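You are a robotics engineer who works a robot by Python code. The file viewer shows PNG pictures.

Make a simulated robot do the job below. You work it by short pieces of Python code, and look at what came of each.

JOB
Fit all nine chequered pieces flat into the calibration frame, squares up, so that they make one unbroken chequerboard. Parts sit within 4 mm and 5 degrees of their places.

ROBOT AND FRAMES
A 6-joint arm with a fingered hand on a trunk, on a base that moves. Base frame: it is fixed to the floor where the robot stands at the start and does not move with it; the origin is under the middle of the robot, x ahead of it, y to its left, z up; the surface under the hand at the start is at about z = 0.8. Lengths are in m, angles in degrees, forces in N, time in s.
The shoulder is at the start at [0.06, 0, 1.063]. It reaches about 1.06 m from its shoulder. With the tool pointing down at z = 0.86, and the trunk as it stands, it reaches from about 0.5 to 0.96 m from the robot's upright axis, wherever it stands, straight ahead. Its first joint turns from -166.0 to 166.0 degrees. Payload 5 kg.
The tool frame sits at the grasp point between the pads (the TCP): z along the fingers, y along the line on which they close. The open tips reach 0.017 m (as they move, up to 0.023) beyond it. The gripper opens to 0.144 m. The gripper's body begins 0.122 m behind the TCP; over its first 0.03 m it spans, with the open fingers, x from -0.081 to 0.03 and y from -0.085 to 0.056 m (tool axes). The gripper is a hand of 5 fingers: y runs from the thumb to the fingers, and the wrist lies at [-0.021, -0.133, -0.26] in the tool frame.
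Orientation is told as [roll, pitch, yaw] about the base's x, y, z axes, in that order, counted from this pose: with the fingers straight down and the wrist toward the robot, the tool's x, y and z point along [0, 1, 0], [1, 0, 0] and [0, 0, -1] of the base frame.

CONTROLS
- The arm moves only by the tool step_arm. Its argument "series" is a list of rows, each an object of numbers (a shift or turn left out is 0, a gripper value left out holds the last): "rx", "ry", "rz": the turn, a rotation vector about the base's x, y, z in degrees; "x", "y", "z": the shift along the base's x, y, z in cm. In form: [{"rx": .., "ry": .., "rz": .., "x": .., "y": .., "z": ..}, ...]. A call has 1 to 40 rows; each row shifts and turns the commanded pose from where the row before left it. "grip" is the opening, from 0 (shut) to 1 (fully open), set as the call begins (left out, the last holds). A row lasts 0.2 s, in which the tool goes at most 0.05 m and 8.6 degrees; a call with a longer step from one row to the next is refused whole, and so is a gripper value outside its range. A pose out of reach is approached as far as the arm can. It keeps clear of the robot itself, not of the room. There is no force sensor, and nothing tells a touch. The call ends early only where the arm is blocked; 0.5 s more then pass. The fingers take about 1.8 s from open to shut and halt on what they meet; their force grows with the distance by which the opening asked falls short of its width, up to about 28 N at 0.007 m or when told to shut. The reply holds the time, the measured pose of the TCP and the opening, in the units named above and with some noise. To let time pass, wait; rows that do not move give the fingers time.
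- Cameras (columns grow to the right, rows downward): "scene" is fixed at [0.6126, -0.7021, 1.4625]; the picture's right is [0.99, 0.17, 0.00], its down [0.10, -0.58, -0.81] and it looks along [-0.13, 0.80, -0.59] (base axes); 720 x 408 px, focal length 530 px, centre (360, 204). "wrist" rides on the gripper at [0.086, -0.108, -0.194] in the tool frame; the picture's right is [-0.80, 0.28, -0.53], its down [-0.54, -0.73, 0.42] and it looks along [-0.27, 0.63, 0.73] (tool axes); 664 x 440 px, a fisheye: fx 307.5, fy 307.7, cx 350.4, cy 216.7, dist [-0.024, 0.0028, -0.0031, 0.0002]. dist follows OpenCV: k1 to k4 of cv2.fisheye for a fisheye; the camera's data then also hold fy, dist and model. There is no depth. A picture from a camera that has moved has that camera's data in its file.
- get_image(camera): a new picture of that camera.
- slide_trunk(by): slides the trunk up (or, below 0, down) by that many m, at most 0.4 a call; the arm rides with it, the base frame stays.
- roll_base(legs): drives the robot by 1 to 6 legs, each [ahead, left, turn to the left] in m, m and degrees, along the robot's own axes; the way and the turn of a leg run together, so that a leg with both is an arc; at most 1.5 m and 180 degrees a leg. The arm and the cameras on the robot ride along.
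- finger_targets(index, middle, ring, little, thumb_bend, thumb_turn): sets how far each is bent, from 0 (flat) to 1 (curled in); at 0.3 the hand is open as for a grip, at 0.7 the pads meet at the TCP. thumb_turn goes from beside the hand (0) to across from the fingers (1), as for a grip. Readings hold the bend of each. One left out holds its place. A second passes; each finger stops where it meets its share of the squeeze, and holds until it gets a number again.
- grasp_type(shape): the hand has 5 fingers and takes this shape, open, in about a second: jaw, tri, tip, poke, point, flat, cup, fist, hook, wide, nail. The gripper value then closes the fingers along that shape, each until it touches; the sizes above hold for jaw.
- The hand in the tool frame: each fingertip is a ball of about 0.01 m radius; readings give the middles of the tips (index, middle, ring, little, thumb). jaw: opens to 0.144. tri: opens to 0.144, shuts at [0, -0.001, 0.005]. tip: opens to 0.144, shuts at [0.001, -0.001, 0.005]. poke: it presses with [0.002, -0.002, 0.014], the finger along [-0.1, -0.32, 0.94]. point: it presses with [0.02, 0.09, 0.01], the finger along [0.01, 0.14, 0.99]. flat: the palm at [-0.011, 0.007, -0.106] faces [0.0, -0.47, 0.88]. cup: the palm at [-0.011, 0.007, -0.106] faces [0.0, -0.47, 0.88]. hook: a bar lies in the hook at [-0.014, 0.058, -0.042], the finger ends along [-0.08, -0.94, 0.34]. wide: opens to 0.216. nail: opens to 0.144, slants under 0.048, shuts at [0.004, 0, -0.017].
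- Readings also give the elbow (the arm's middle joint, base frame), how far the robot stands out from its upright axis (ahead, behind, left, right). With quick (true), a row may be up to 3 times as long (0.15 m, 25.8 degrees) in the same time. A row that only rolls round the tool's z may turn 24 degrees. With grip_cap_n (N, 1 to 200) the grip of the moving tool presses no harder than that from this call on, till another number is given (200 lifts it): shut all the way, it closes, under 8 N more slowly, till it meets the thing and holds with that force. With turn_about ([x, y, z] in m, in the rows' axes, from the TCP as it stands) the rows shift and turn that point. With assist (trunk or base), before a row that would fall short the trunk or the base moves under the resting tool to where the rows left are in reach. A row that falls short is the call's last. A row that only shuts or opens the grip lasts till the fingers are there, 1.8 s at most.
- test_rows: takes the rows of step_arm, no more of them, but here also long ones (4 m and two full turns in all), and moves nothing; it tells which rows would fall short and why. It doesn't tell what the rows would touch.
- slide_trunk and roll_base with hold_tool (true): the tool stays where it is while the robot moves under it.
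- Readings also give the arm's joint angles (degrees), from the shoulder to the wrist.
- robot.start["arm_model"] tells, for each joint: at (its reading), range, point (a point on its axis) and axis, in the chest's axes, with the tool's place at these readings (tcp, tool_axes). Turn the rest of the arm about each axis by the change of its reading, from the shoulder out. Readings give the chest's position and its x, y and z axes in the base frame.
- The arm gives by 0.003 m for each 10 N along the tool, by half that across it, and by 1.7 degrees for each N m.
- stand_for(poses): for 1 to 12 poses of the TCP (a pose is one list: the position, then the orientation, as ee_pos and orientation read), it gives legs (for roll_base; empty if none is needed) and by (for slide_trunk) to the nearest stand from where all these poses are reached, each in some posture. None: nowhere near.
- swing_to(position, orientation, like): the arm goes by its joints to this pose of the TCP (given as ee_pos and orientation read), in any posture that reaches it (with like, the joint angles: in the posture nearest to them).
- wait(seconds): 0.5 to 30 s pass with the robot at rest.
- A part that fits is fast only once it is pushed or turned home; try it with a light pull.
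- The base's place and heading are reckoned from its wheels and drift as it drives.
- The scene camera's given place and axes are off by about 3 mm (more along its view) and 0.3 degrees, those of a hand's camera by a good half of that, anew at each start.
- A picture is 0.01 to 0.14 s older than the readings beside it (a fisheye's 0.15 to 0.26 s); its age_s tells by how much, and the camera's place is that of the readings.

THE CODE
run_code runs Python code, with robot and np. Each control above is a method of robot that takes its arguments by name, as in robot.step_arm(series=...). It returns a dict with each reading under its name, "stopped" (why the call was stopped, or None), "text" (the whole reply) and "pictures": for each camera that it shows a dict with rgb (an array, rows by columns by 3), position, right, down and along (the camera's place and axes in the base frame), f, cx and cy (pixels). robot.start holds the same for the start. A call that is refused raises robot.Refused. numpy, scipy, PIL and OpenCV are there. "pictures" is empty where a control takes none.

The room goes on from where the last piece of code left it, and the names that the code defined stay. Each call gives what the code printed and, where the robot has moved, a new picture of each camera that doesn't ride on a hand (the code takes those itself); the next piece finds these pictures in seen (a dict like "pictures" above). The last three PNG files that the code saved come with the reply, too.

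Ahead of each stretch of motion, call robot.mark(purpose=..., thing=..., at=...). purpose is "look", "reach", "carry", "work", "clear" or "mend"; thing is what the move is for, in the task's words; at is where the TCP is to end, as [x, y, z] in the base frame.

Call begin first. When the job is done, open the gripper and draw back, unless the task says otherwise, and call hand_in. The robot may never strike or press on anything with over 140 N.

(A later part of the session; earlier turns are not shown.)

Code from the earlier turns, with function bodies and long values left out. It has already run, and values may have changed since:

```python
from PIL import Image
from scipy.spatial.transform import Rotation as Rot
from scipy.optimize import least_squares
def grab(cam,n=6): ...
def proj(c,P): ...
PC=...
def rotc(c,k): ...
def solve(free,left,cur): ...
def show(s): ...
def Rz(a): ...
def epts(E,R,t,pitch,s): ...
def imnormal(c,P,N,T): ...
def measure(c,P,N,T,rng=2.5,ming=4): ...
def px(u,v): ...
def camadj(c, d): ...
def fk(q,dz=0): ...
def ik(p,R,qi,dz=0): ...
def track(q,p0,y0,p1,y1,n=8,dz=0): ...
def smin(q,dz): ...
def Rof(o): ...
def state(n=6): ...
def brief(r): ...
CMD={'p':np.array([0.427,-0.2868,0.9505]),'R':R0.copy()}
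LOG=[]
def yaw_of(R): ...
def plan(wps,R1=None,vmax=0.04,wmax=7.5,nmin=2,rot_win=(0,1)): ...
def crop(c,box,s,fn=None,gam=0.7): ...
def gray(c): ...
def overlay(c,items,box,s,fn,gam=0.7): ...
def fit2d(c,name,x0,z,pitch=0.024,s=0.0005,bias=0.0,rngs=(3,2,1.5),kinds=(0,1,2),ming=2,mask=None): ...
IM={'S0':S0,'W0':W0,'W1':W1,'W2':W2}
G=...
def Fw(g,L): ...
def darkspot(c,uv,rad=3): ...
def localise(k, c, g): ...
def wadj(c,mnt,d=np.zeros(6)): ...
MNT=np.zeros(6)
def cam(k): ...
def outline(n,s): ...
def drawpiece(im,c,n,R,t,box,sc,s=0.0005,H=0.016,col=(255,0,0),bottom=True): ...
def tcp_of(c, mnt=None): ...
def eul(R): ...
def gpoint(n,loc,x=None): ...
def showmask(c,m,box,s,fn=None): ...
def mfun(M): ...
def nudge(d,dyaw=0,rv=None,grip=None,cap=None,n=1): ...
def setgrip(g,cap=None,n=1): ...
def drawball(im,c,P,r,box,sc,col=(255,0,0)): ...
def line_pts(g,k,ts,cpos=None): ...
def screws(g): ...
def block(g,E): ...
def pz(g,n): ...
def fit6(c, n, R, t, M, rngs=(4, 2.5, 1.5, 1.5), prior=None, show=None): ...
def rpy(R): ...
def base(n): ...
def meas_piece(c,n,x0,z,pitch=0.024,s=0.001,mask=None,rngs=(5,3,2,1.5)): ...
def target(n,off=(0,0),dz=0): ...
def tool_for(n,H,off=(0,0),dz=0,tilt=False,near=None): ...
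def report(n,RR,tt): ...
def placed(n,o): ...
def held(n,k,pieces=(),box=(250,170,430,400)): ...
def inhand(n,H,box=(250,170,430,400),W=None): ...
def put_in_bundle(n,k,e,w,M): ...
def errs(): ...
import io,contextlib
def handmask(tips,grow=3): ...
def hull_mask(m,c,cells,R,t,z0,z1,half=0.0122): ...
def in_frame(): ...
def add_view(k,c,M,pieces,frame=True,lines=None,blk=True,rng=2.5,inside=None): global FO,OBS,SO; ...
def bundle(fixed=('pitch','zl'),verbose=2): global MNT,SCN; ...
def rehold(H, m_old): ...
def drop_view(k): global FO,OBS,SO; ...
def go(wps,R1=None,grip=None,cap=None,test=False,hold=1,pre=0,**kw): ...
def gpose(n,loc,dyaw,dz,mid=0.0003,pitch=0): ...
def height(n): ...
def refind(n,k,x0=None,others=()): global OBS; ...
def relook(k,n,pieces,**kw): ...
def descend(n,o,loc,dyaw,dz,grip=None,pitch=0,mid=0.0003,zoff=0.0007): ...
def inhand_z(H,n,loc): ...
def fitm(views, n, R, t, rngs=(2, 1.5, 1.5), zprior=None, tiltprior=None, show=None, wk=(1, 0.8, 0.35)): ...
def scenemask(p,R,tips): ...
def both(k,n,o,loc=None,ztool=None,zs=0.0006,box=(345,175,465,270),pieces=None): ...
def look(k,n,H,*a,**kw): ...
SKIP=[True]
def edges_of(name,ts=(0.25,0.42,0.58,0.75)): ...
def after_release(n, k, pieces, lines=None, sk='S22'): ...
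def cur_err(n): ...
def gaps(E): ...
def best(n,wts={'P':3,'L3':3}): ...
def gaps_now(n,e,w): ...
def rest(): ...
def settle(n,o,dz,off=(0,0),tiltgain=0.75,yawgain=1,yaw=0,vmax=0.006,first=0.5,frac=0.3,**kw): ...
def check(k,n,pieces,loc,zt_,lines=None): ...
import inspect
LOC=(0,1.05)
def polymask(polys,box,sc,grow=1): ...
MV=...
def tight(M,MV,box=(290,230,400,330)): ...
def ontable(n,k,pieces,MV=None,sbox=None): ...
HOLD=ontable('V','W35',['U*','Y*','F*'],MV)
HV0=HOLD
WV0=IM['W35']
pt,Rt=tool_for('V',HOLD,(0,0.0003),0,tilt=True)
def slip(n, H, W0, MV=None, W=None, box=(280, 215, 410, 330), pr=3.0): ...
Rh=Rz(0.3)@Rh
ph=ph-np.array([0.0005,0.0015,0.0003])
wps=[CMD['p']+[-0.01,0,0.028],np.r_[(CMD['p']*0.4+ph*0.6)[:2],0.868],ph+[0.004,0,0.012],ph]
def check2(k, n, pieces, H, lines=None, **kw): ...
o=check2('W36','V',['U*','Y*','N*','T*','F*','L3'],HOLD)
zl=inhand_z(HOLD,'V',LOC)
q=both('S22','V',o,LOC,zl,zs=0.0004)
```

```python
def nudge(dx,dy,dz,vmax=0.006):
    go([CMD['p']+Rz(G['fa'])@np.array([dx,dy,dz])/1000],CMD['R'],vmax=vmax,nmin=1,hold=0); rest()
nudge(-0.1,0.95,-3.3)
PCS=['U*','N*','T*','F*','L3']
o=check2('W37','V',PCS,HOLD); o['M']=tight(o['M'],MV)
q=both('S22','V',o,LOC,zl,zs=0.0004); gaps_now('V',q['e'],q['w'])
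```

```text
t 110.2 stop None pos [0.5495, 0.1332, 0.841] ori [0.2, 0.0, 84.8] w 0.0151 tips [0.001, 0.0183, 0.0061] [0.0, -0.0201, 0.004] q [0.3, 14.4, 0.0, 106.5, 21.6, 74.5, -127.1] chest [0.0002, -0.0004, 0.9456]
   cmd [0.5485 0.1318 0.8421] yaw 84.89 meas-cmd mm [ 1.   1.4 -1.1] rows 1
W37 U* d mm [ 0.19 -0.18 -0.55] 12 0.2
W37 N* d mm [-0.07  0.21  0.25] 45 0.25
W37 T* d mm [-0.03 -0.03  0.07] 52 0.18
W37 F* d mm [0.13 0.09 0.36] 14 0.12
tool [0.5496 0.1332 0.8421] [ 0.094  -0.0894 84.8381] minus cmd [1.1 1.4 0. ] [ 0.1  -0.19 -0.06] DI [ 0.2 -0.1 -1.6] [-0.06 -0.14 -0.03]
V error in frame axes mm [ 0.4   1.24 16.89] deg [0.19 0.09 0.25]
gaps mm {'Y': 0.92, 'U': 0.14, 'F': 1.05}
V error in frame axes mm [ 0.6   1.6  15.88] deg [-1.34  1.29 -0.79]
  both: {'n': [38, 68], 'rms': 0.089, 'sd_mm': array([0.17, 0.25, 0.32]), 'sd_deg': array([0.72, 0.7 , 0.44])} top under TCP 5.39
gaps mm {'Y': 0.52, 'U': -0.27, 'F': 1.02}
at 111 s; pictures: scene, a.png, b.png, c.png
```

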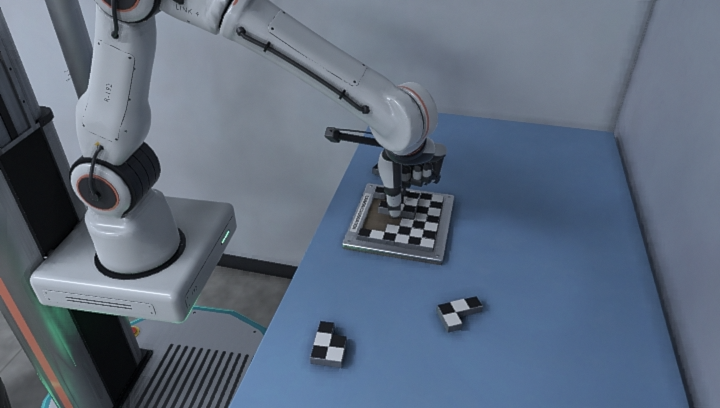

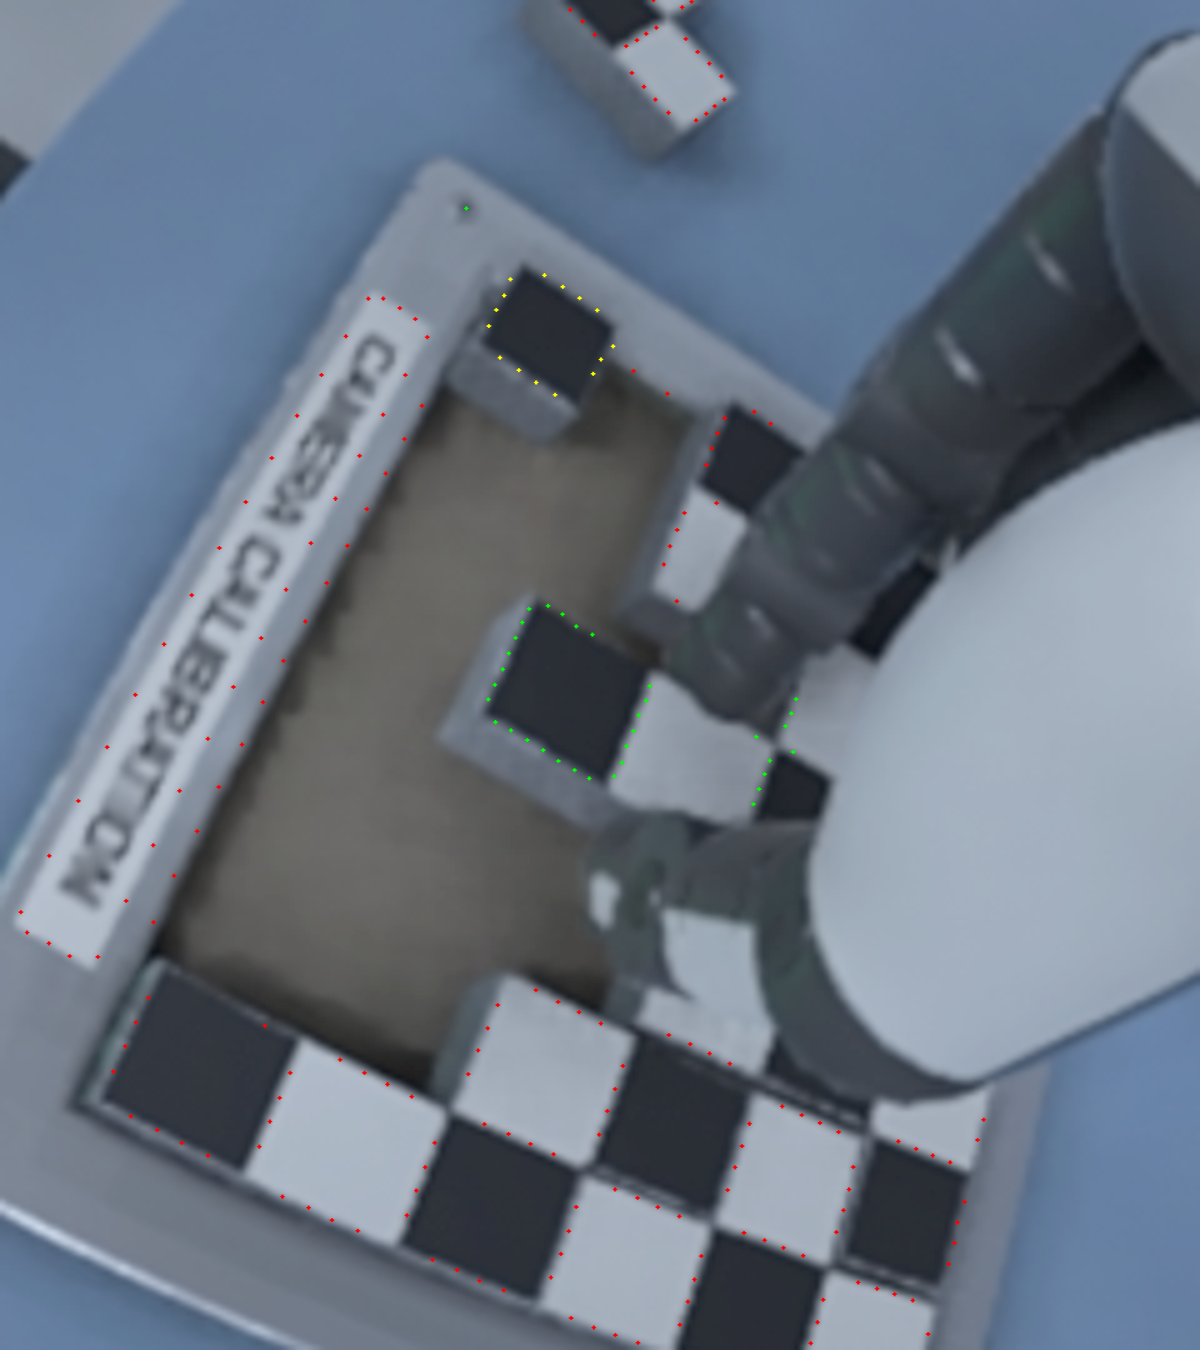

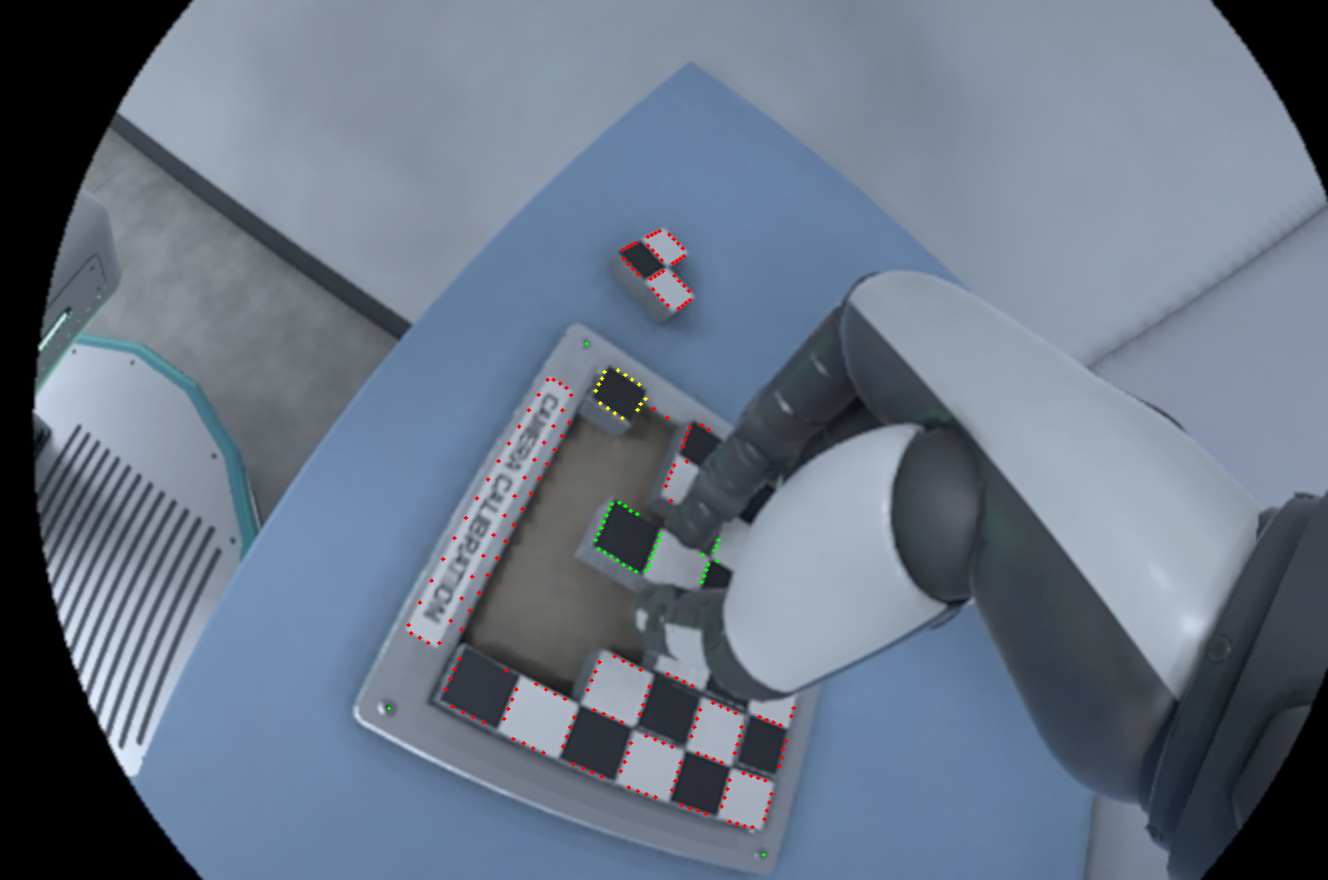

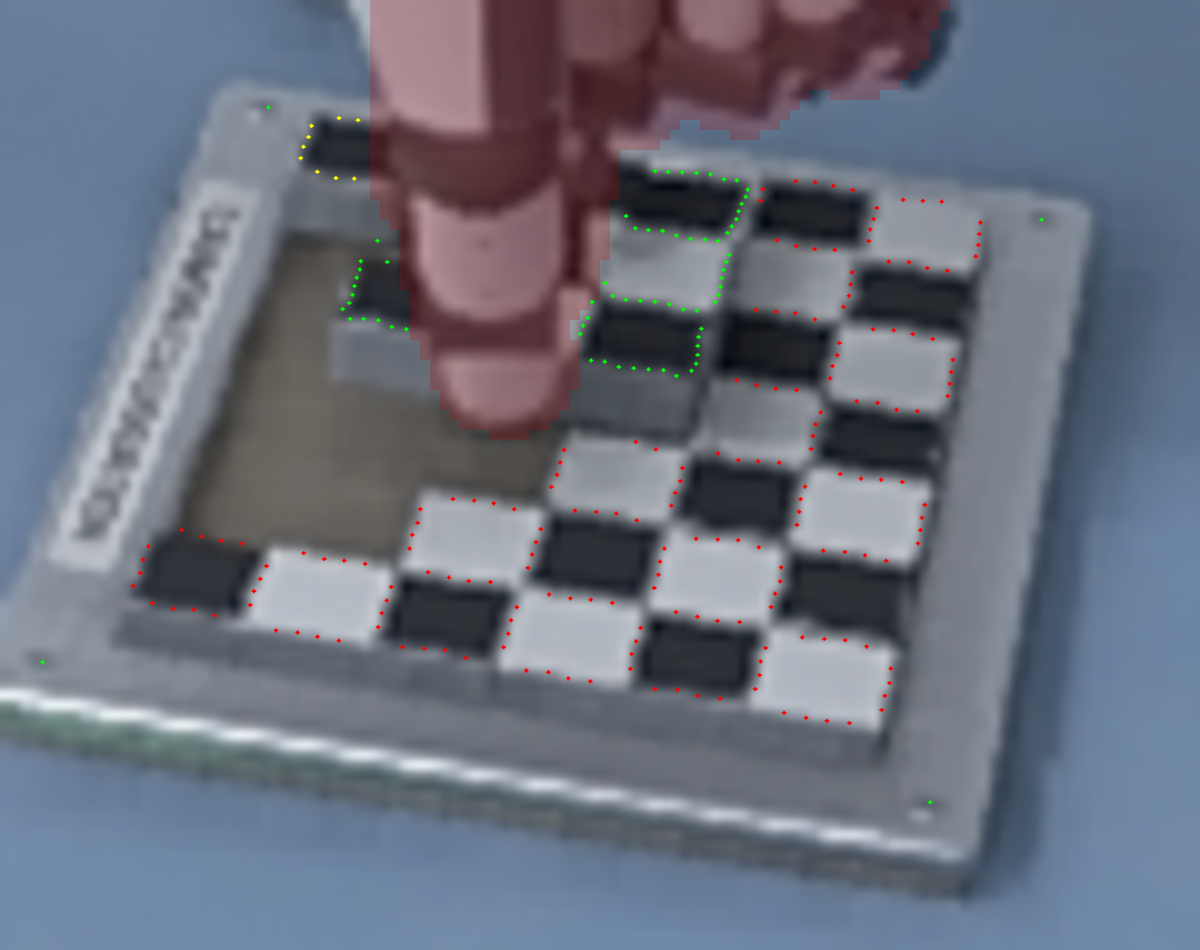

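```python
for r in LOG[-8:]: print(r.get('time',r.get('t')), {k:r[k] for k in r if k in('gripper_width','opening','gripper_opening','finger_bends','fingers')}, r['fingertips'][0], r['fingertips'][4])
print(LOG[-1]['text'])
src=inspect.getsource(slip).replace("pr=3.0):","pr=3.0,ps=0.0003,pa=0.7):").replace("x[:3]/0.0003","x[:3]/ps").replace("[0.7,pr,0.7]","[pa,pr,pa]"); exec(src)
H2=slip('V',HV0,WV0,MV,ps=0.001,pa=2)
report('V',o['R']@H2[0],o['p']+o['R']@H2[1])
```

```text
103.4 {} [0.001, 0.0171, 0.0056] [0.0002, -0.0216, 0.0041]
103.9 {} [0.001, 0.0171, 0.0056] [0.0002, -0.0216, 0.0041]
104.9 {} [0.001, 0.0171, 0.0056] [0.0002, -0.0216, 0.0041]
105.4 {} [0.001, 0.0171, 0.0056] [0.0002, -0.0216, 0.0041]
109.0 {} [0.001, 0.0171, 0.0056] [0.0002, -0.0216, 0.0041]
109.5 {} [0.001, 0.0171, 0.0056] [0.0002, -0.0216, 0.0041]
110.2 {} [0.001, 0.0183, 0.0061] [0.0, -0.0201, 0.004]
110.8 {} [0.001, 0.0183, 0.0061] [0.0, -0.0201, 0.004]
time: 110.8
ee_pos: [0.5496, 0.1332, 0.8412]
orientation: [0.2, 0.0, 84.8]
width: 0.0151
shape: tip
bend: [0.64, 1.0, 1.0, 1.0, 0.64, 1.0]
fingertips: [[0.001, 0.0183, 0.0061], [-0.0122, -0.003, -0.0823], [-0.0357, -0.0064, -0.0922], [-0.0531, -0.0079, -0.0997], [0.0, -0.0201, 0.004]]
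joint angles: [0.3, 14.4, 0.0, 106.5, 21.6, 74.4, -127.1]
elbow: [0.1868, 0.0022, 1.2791]
trunk travel left (down, up): [-0.352, 0.238]
robot x, y, heading: [0.0, -0.002, -0.0]
stands out: [0.641, 0.319, 0.319, 0.319]
chest position: [0.0002, -0.0004, 0.9456]
chest axes: [[1.0, 0.0, -0.001], [0.0, 1.0, -0.0006], [0.001, 0.0006, 1.0]]
slip in tool mm [0.22 0.24 0.29] deg [1.2  0.33 1.42] sd [0.43 0.58 0.2 ] n 36 rms 0.075
V error in frame axes mm [ 0.52  1.32 16.29] deg [-1.01  0.43 -1.17]
at 111 s; pictures: a.png
```

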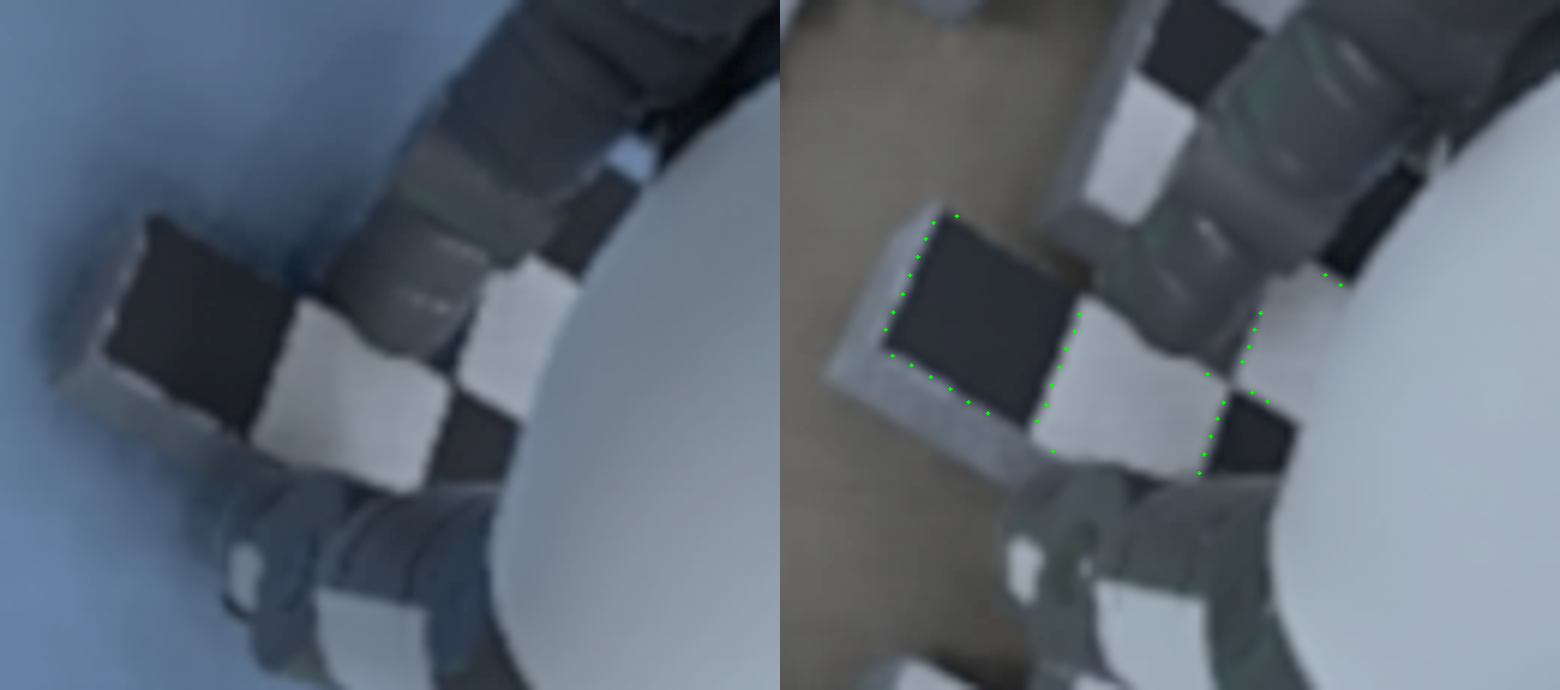

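```python
HOLD=H2
def mix(o,q,H):
    # mean of the wrist-only (differential) and two-camera estimates
    RR1,tt1=q['R']@H[0],q['p']+q['R']@H[1]; dv=Rot.from_matrix(q['RR']@RR1.T).as_rotvec(); RR=Rot.from_rotvec(dv/2).as_matrix()@RR1; tt=(tt1+q['tt'])/2
    m=dict(q); m.update(RR=RR,tt=tt); print('mix:',end=' '); m['e'],m['w']=report(CUR,RR,tt); gaps_now(CUR,m['e'],m['w']); return m
CUR='V'
m=mix(o,q,H2)
settle('V',m,0.0172,off=(-0.00005,0.00035),tiltgain=0.7,yaw=0.3)
def full(k,pr=3.0):
    global HOLD
    HOLD=slip(CUR,HV0,WV0,MV,ps=0.001,pa=2,pr=pr); Image.open('a.png').save('d.png')
    o=check2(k,CUR,PCS,HOLD); o['M']=tight(o['M'],MV) if MV is not None else o['M']
    q=both('S22',CUR,o,LOC,inhand_z(HOLD,CUR,LOC),zs=0.0004)
    return mix(o,q,HOLD)
m=full('W38')
```

```text
mix: V error in frame axes mm [ 0.56  1.46 16.08] deg [-1.17  0.86 -0.98]
gaps mm {'Y': 0.49, 'U': -0.38, 'F': 1.08}
move mm [-0.48 -1.36  0.83] turn [ 0.82 -0.6   1.28]
t 111.2 stop None pos [0.5498, 0.1303, 0.8417] ori [-0.7, -0.8, 85.8] w 0.0151 tips [0.001, 0.0183, 0.0061] [0.0, -0.0201, 0.004] q [0.8, 14.1, 0.0, 106.9, 22.2, 74.8, -129.4] chest [0.0002, -0.0005, 0.9456]
   cmd [0.548  0.1304 0.8429] yaw 86.18 meas-cmd mm [ 1.8 -0.1 -1.2] rows 1
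slip in tool mm [0.2  0.1  0.25] deg [1.61 0.52 1.52] sd [0.43 0.58 0.21] n 36 rms 0.088
W38 U* d mm [ 0.2  -0.   -0.96] 12 0.2
W38 N* d mm [-0.05  0.21  0.18] 45 0.22
W38 T* d mm [-0.05 -0.02  0.05] 50 0.18
W38 F* d mm [0.   0.1  0.63] 11 0.14
tool [0.5494 0.1317 0.8432] [-0.7175 -0.7776 85.8564] minus cmd [1.3 1.3 0.3] [-0.11 -0.05 -0.32] DI [-0.9 -0.2 -0.4] [ 0.05 -0.08 -0.02]
V error in frame axes mm [ 0.21 -0.17 17.52] deg [-0.72 -0.19 -0.26]
gaps mm {'Y': 1.11, 'U': 0.44, 'F': 0.33}
V error in frame axes mm [ 0.36  0.2  17.03] deg [-0.81  0.56  0.02]
  both: {'n': [41, 70], 'rms': 0.085, 'sd_mm': array([0.16, 0.23, 0.28]), 'sd_deg': array([0.69, 0.68, 0.37])} top under TCP 5.50
mix: V error in frame axes mm [ 0.28  0.02 17.27] deg [-0.77  0.19 -0.12]
gaps mm {'Y': 1.04, 'U': 0.42, 'F': 0.57}
at 112 s; pictures: scene, a.png, b.png, c.png
```

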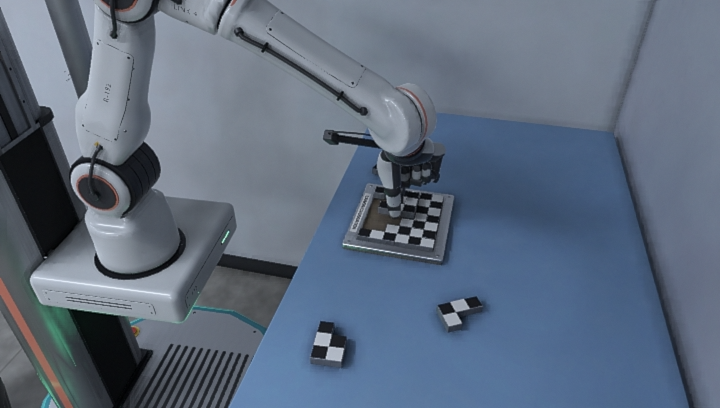

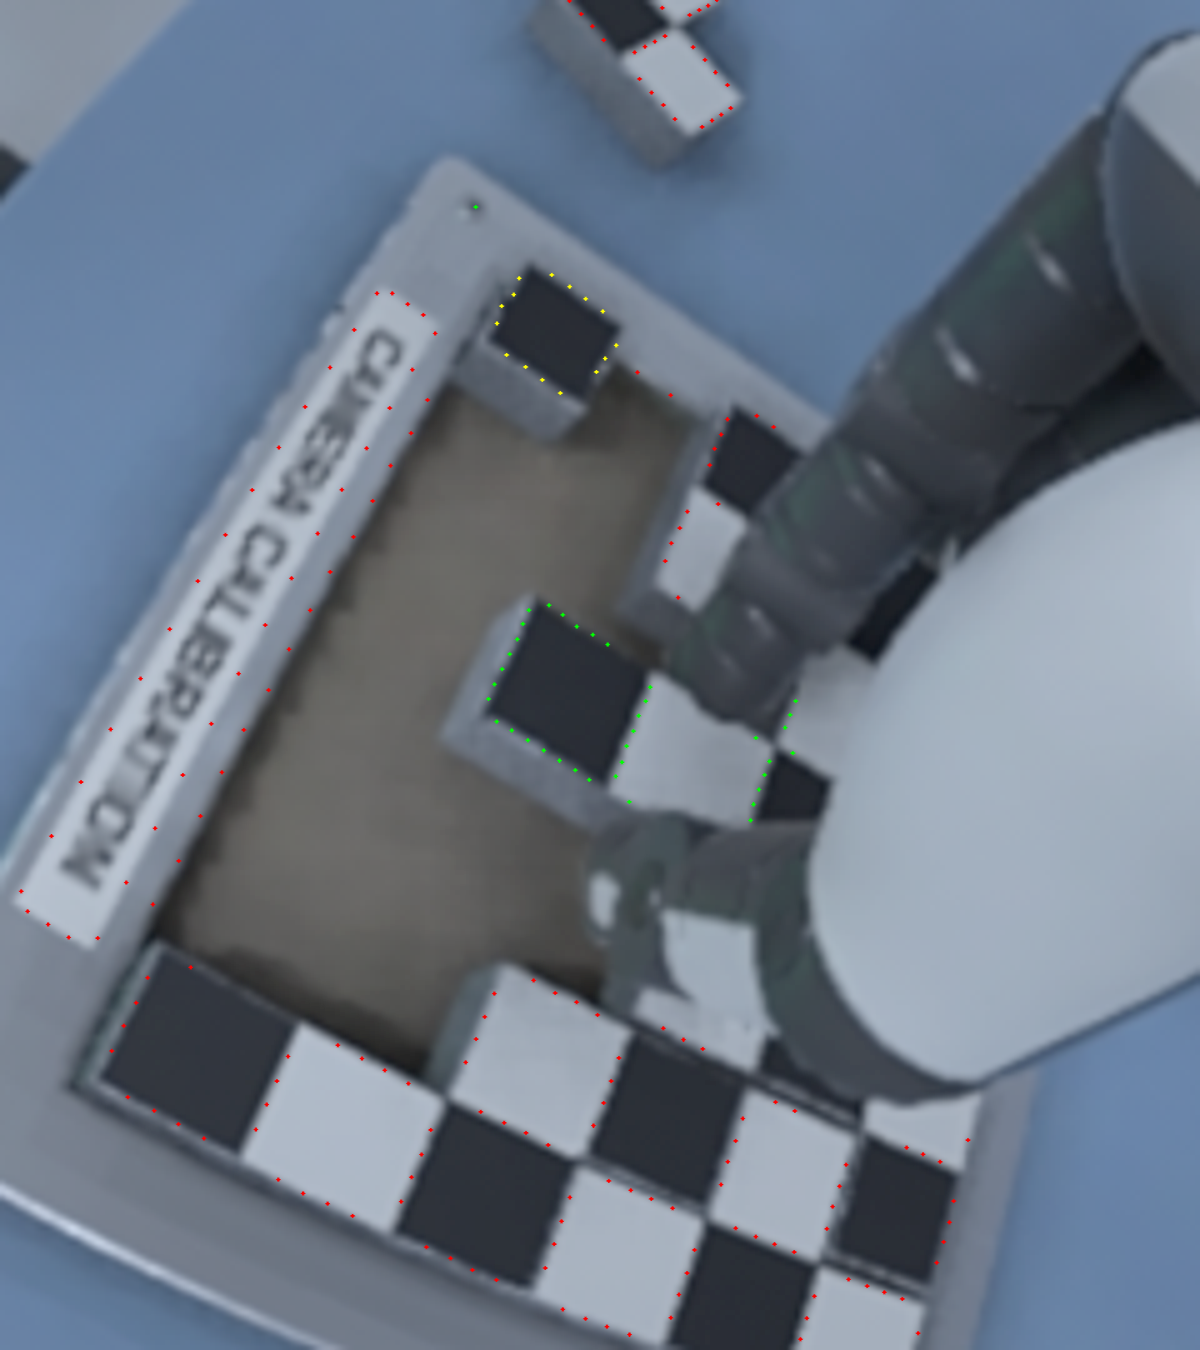

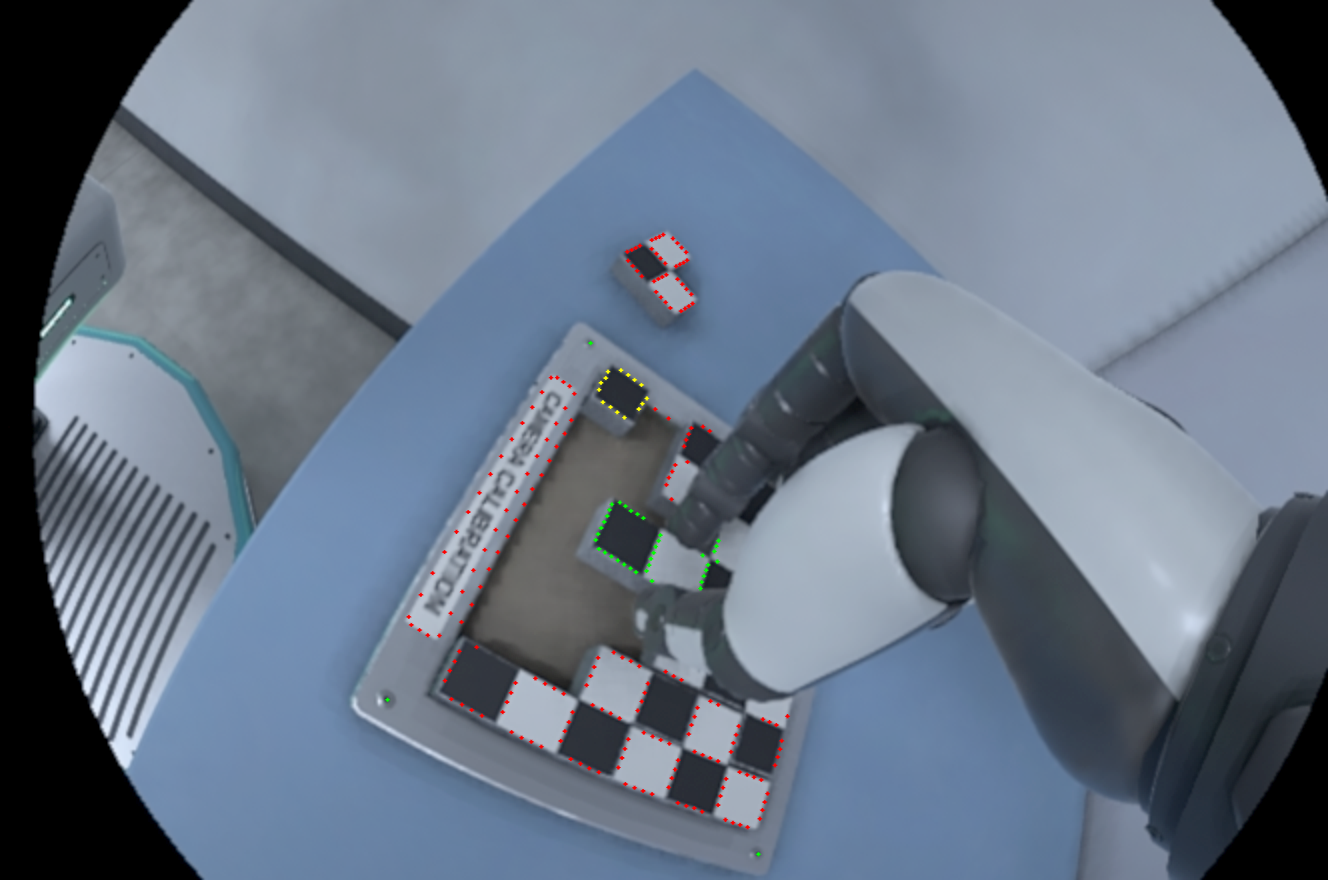

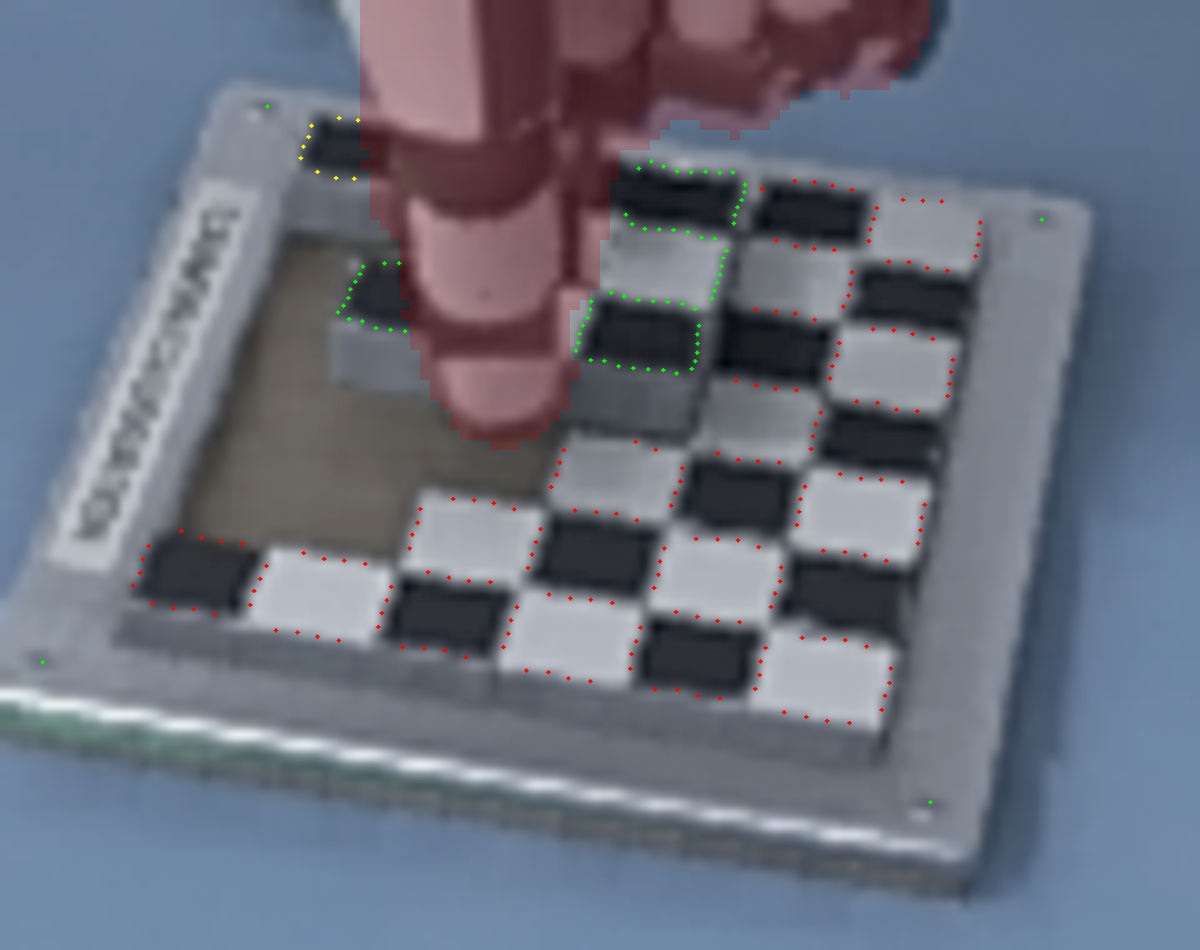

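```python
SKIP[0]=True
nudge(-0.3,0.3,-5.8,vmax=0.003)
m=full('W39')
```

```text
t 112.5 stop None pos [0.548, 0.131, 0.8359] ori [-0.6, -0.8, 85.8] w 0.0155 tips [0.001, 0.0183, 0.0061] [0.0005, -0.0217, 0.0043] q [0.8, 14.5, 0.0, 107.4, 22.7, 74.1, -129.8] chest [0.0003, -0.0004, 0.9456]
   cmd [0.5478 0.1307 0.8371] yaw 86.18 meas-cmd mm [ 0.2  0.3 -1.2] rows 2
slip in tool mm [0.2  0.12 0.26] deg [1.65 0.58 1.51] sd [0.43 0.58 0.21] n 36 rms 0.087
W39 U* d mm [ 0.09 -0.1  -0.28] 11 0.23
W39 N* d mm [-0.02  0.15  0.14] 45 0.21
W39 T* d mm [-0.07 -0.02 -0.05] 48 0.2
W39 F* d mm [ 0.26 -0.02  0.74] 9 0.08
tool [0.5486 0.1315 0.8367] [-0.7659 -0.8042 85.8522] minus cmd [ 0.8  0.7 -0.4] [-0.16 -0.08 -0.32] DI [-0.9 -0.4  0.4] [ 0.06 -0.1  -0.07]
V error in frame axes mm [-0.56 -0.47 10.99] deg [-0.74 -0.17 -0.25]
gaps mm {'Y': 1.88, 'U': 1.09, 'F': 0.03}
V error in frame axes mm [-0.57 -0.26 10.81] deg [-0.65  0.61  0.  ]
  both: {'n': [38, 46], 'rms': 0.093, 'sd_mm': array([0.14, 0.22, 0.25]), 'sd_deg': array([0.84, 0.69, 0.39])} top under TCP 5.23
mix: V error in frame axes mm [-0.57 -0.37 10.9 ] deg [-0.7   0.22 -0.13]
gaps mm {'Y': 1.89, 'U': 0.99, 'F': 0.19}
at 113 s; pictures: scene, a.png, b.png, c.png
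```

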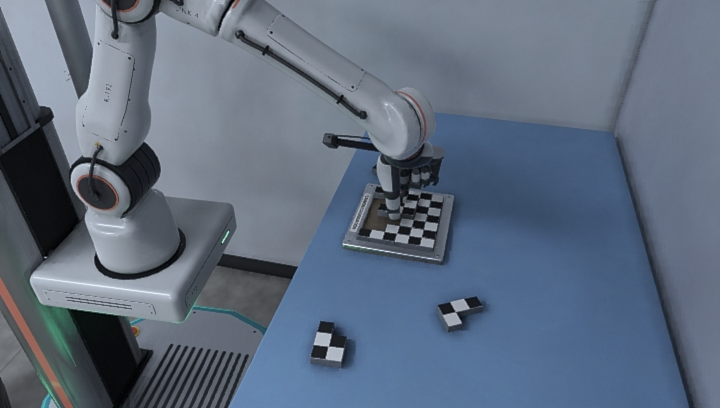

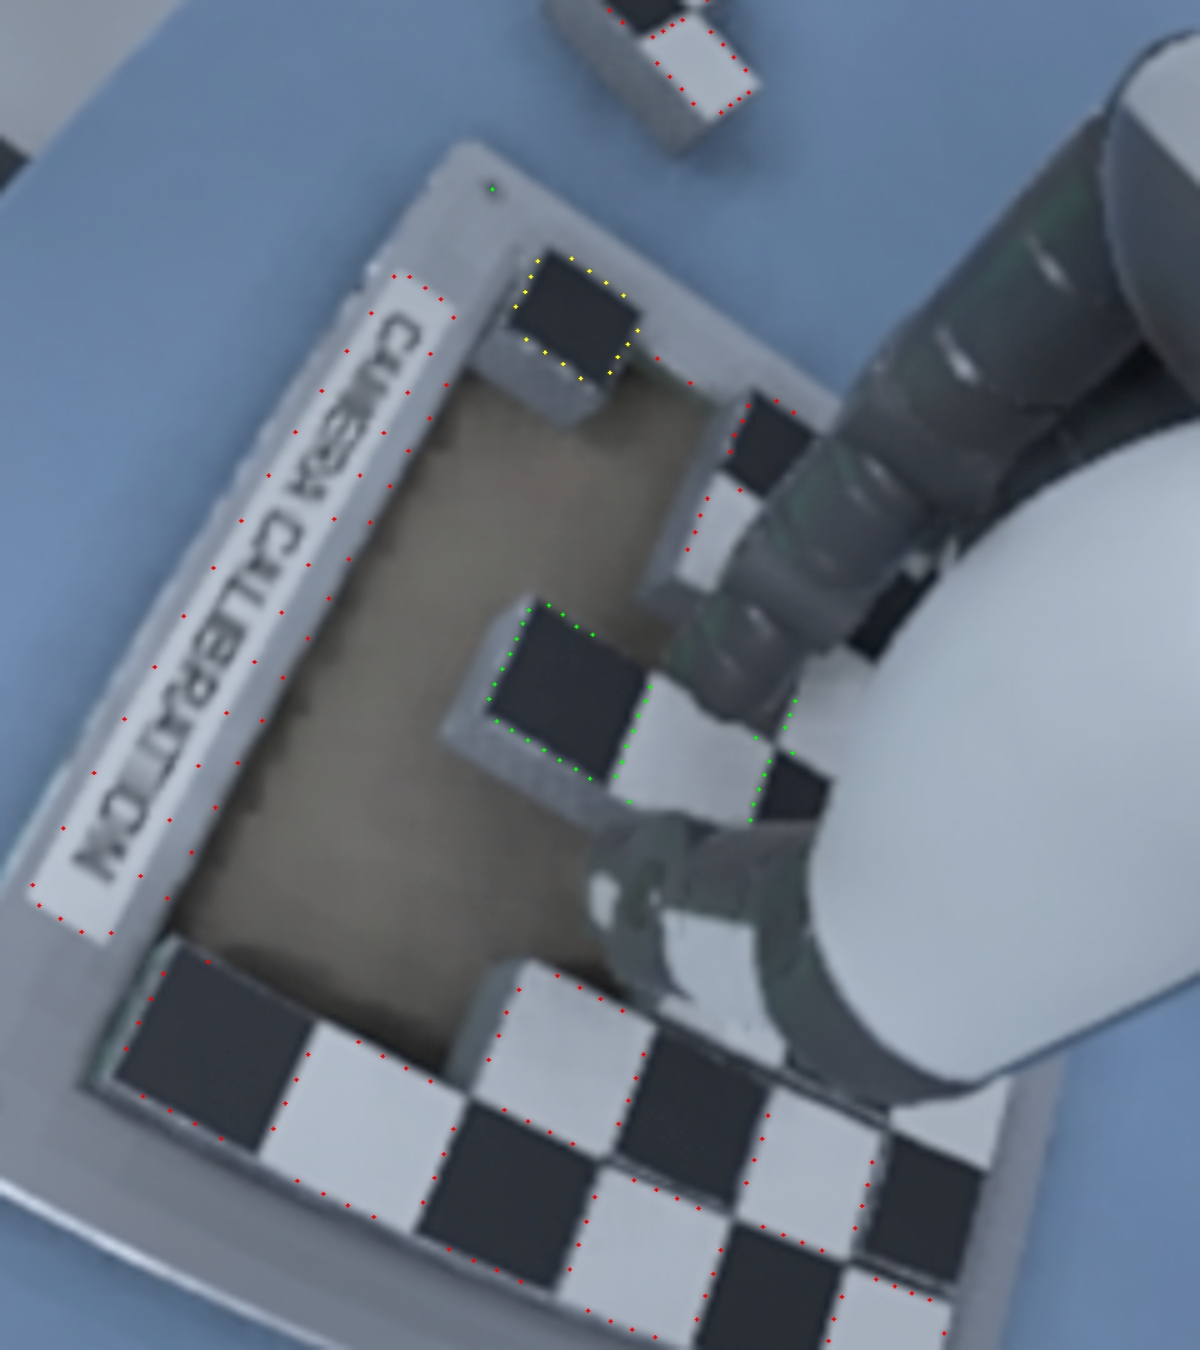

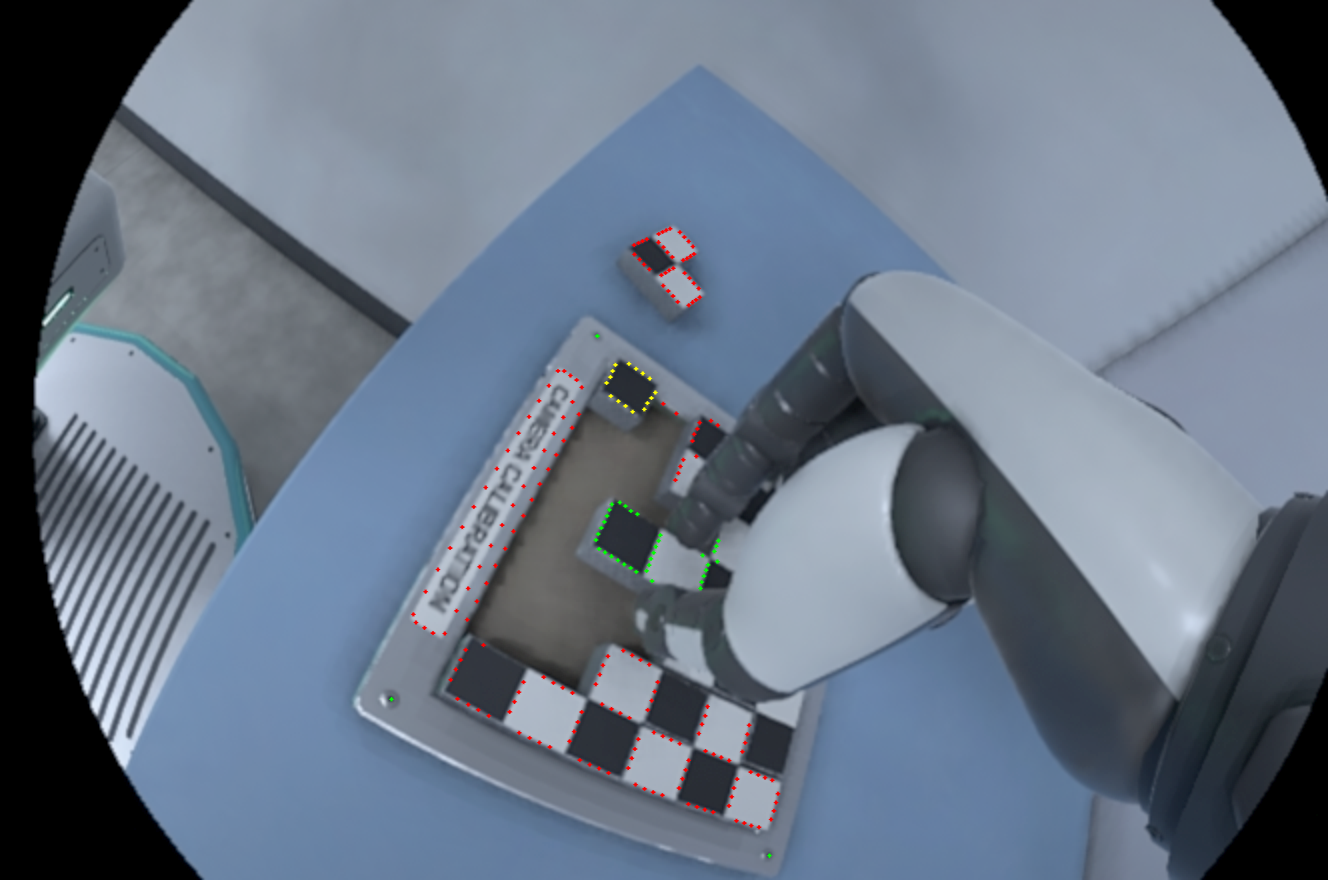

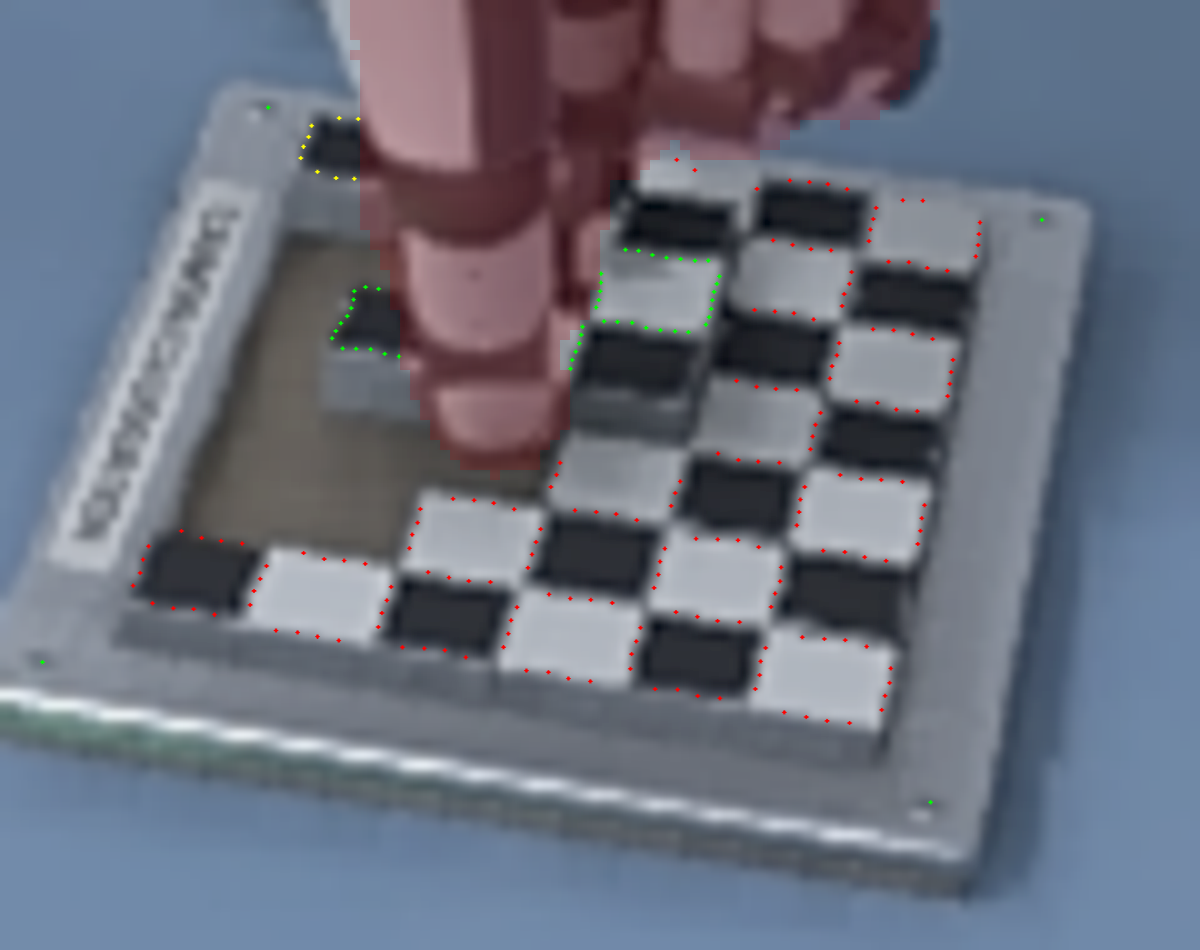

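```python
nudge(0.5,0.6,-9.9,vmax=0.004)
m=full('W40')
```

```text
t 114.0 stop None pos [0.549, 0.1334, 0.8275] ori [-0.6, -0.8, 85.8] w 0.0156 tips [0.0016, 0.0171, 0.0063] [0.0005, -0.0217, 0.0043] q [0.6, 15.3, 0.0, 107.7, 23.5, 72.9, -130.1] chest [0.0003, -0.0004, 0.9456]
   cmd [0.5483 0.1313 0.8272] yaw 86.18 meas-cmd mm [0.7 2.1 0.3] rows 4
slip in tool mm [ 0.32 -0.15  0.05] deg [1.23 0.88 1.64] sd [0.39 0.56 0.2 ] n 36 rms 0.070
W40 U* d mm [ 0.13  0.45 -0.09] 8 0.19
W40 N* d mm [-0.08  0.24  0.29] 46 0.2
W40 T* d mm [-0.04 -0.03  0.12] 48 0.18
W40 F* d mm [ 0.16 -0.04  0.49] 10 0.12
tool [0.5495 0.1334 0.8275] [-0.7861 -0.8239 85.8515] minus cmd [1.2 2.1 0.3] [-0.18 -0.1  -0.33] DI [-0.3 -0.1 -0.2] [-0.06 -0.07 -0.04]
V error in frame axes mm [0.07 1.22 2.06] deg [-0.29  0.11 -0.39]
gaps mm {'Y': 1.19, 'U': 0.44, 'F': 1.52}
V error in frame axes mm [0.25 1.72 1.42] deg [-0.65  0.54 -0.21]
  both: {'n': [39, 48], 'rms': 0.113, 'sd_mm': array([0.15, 0.24, 0.3 ]), 'sd_deg': array([0.91, 0.73, 0.4 ])} top under TCP 5.46
mix: V error in frame axes mm [0.16 1.47 1.75] deg [-0.47  0.32 -0.3 ]
gaps mm {'Y': 1.13, 'U': 0.15, 'F': 1.42}
at 115 s; pictures: scene, a.png, b.png, c.png
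```

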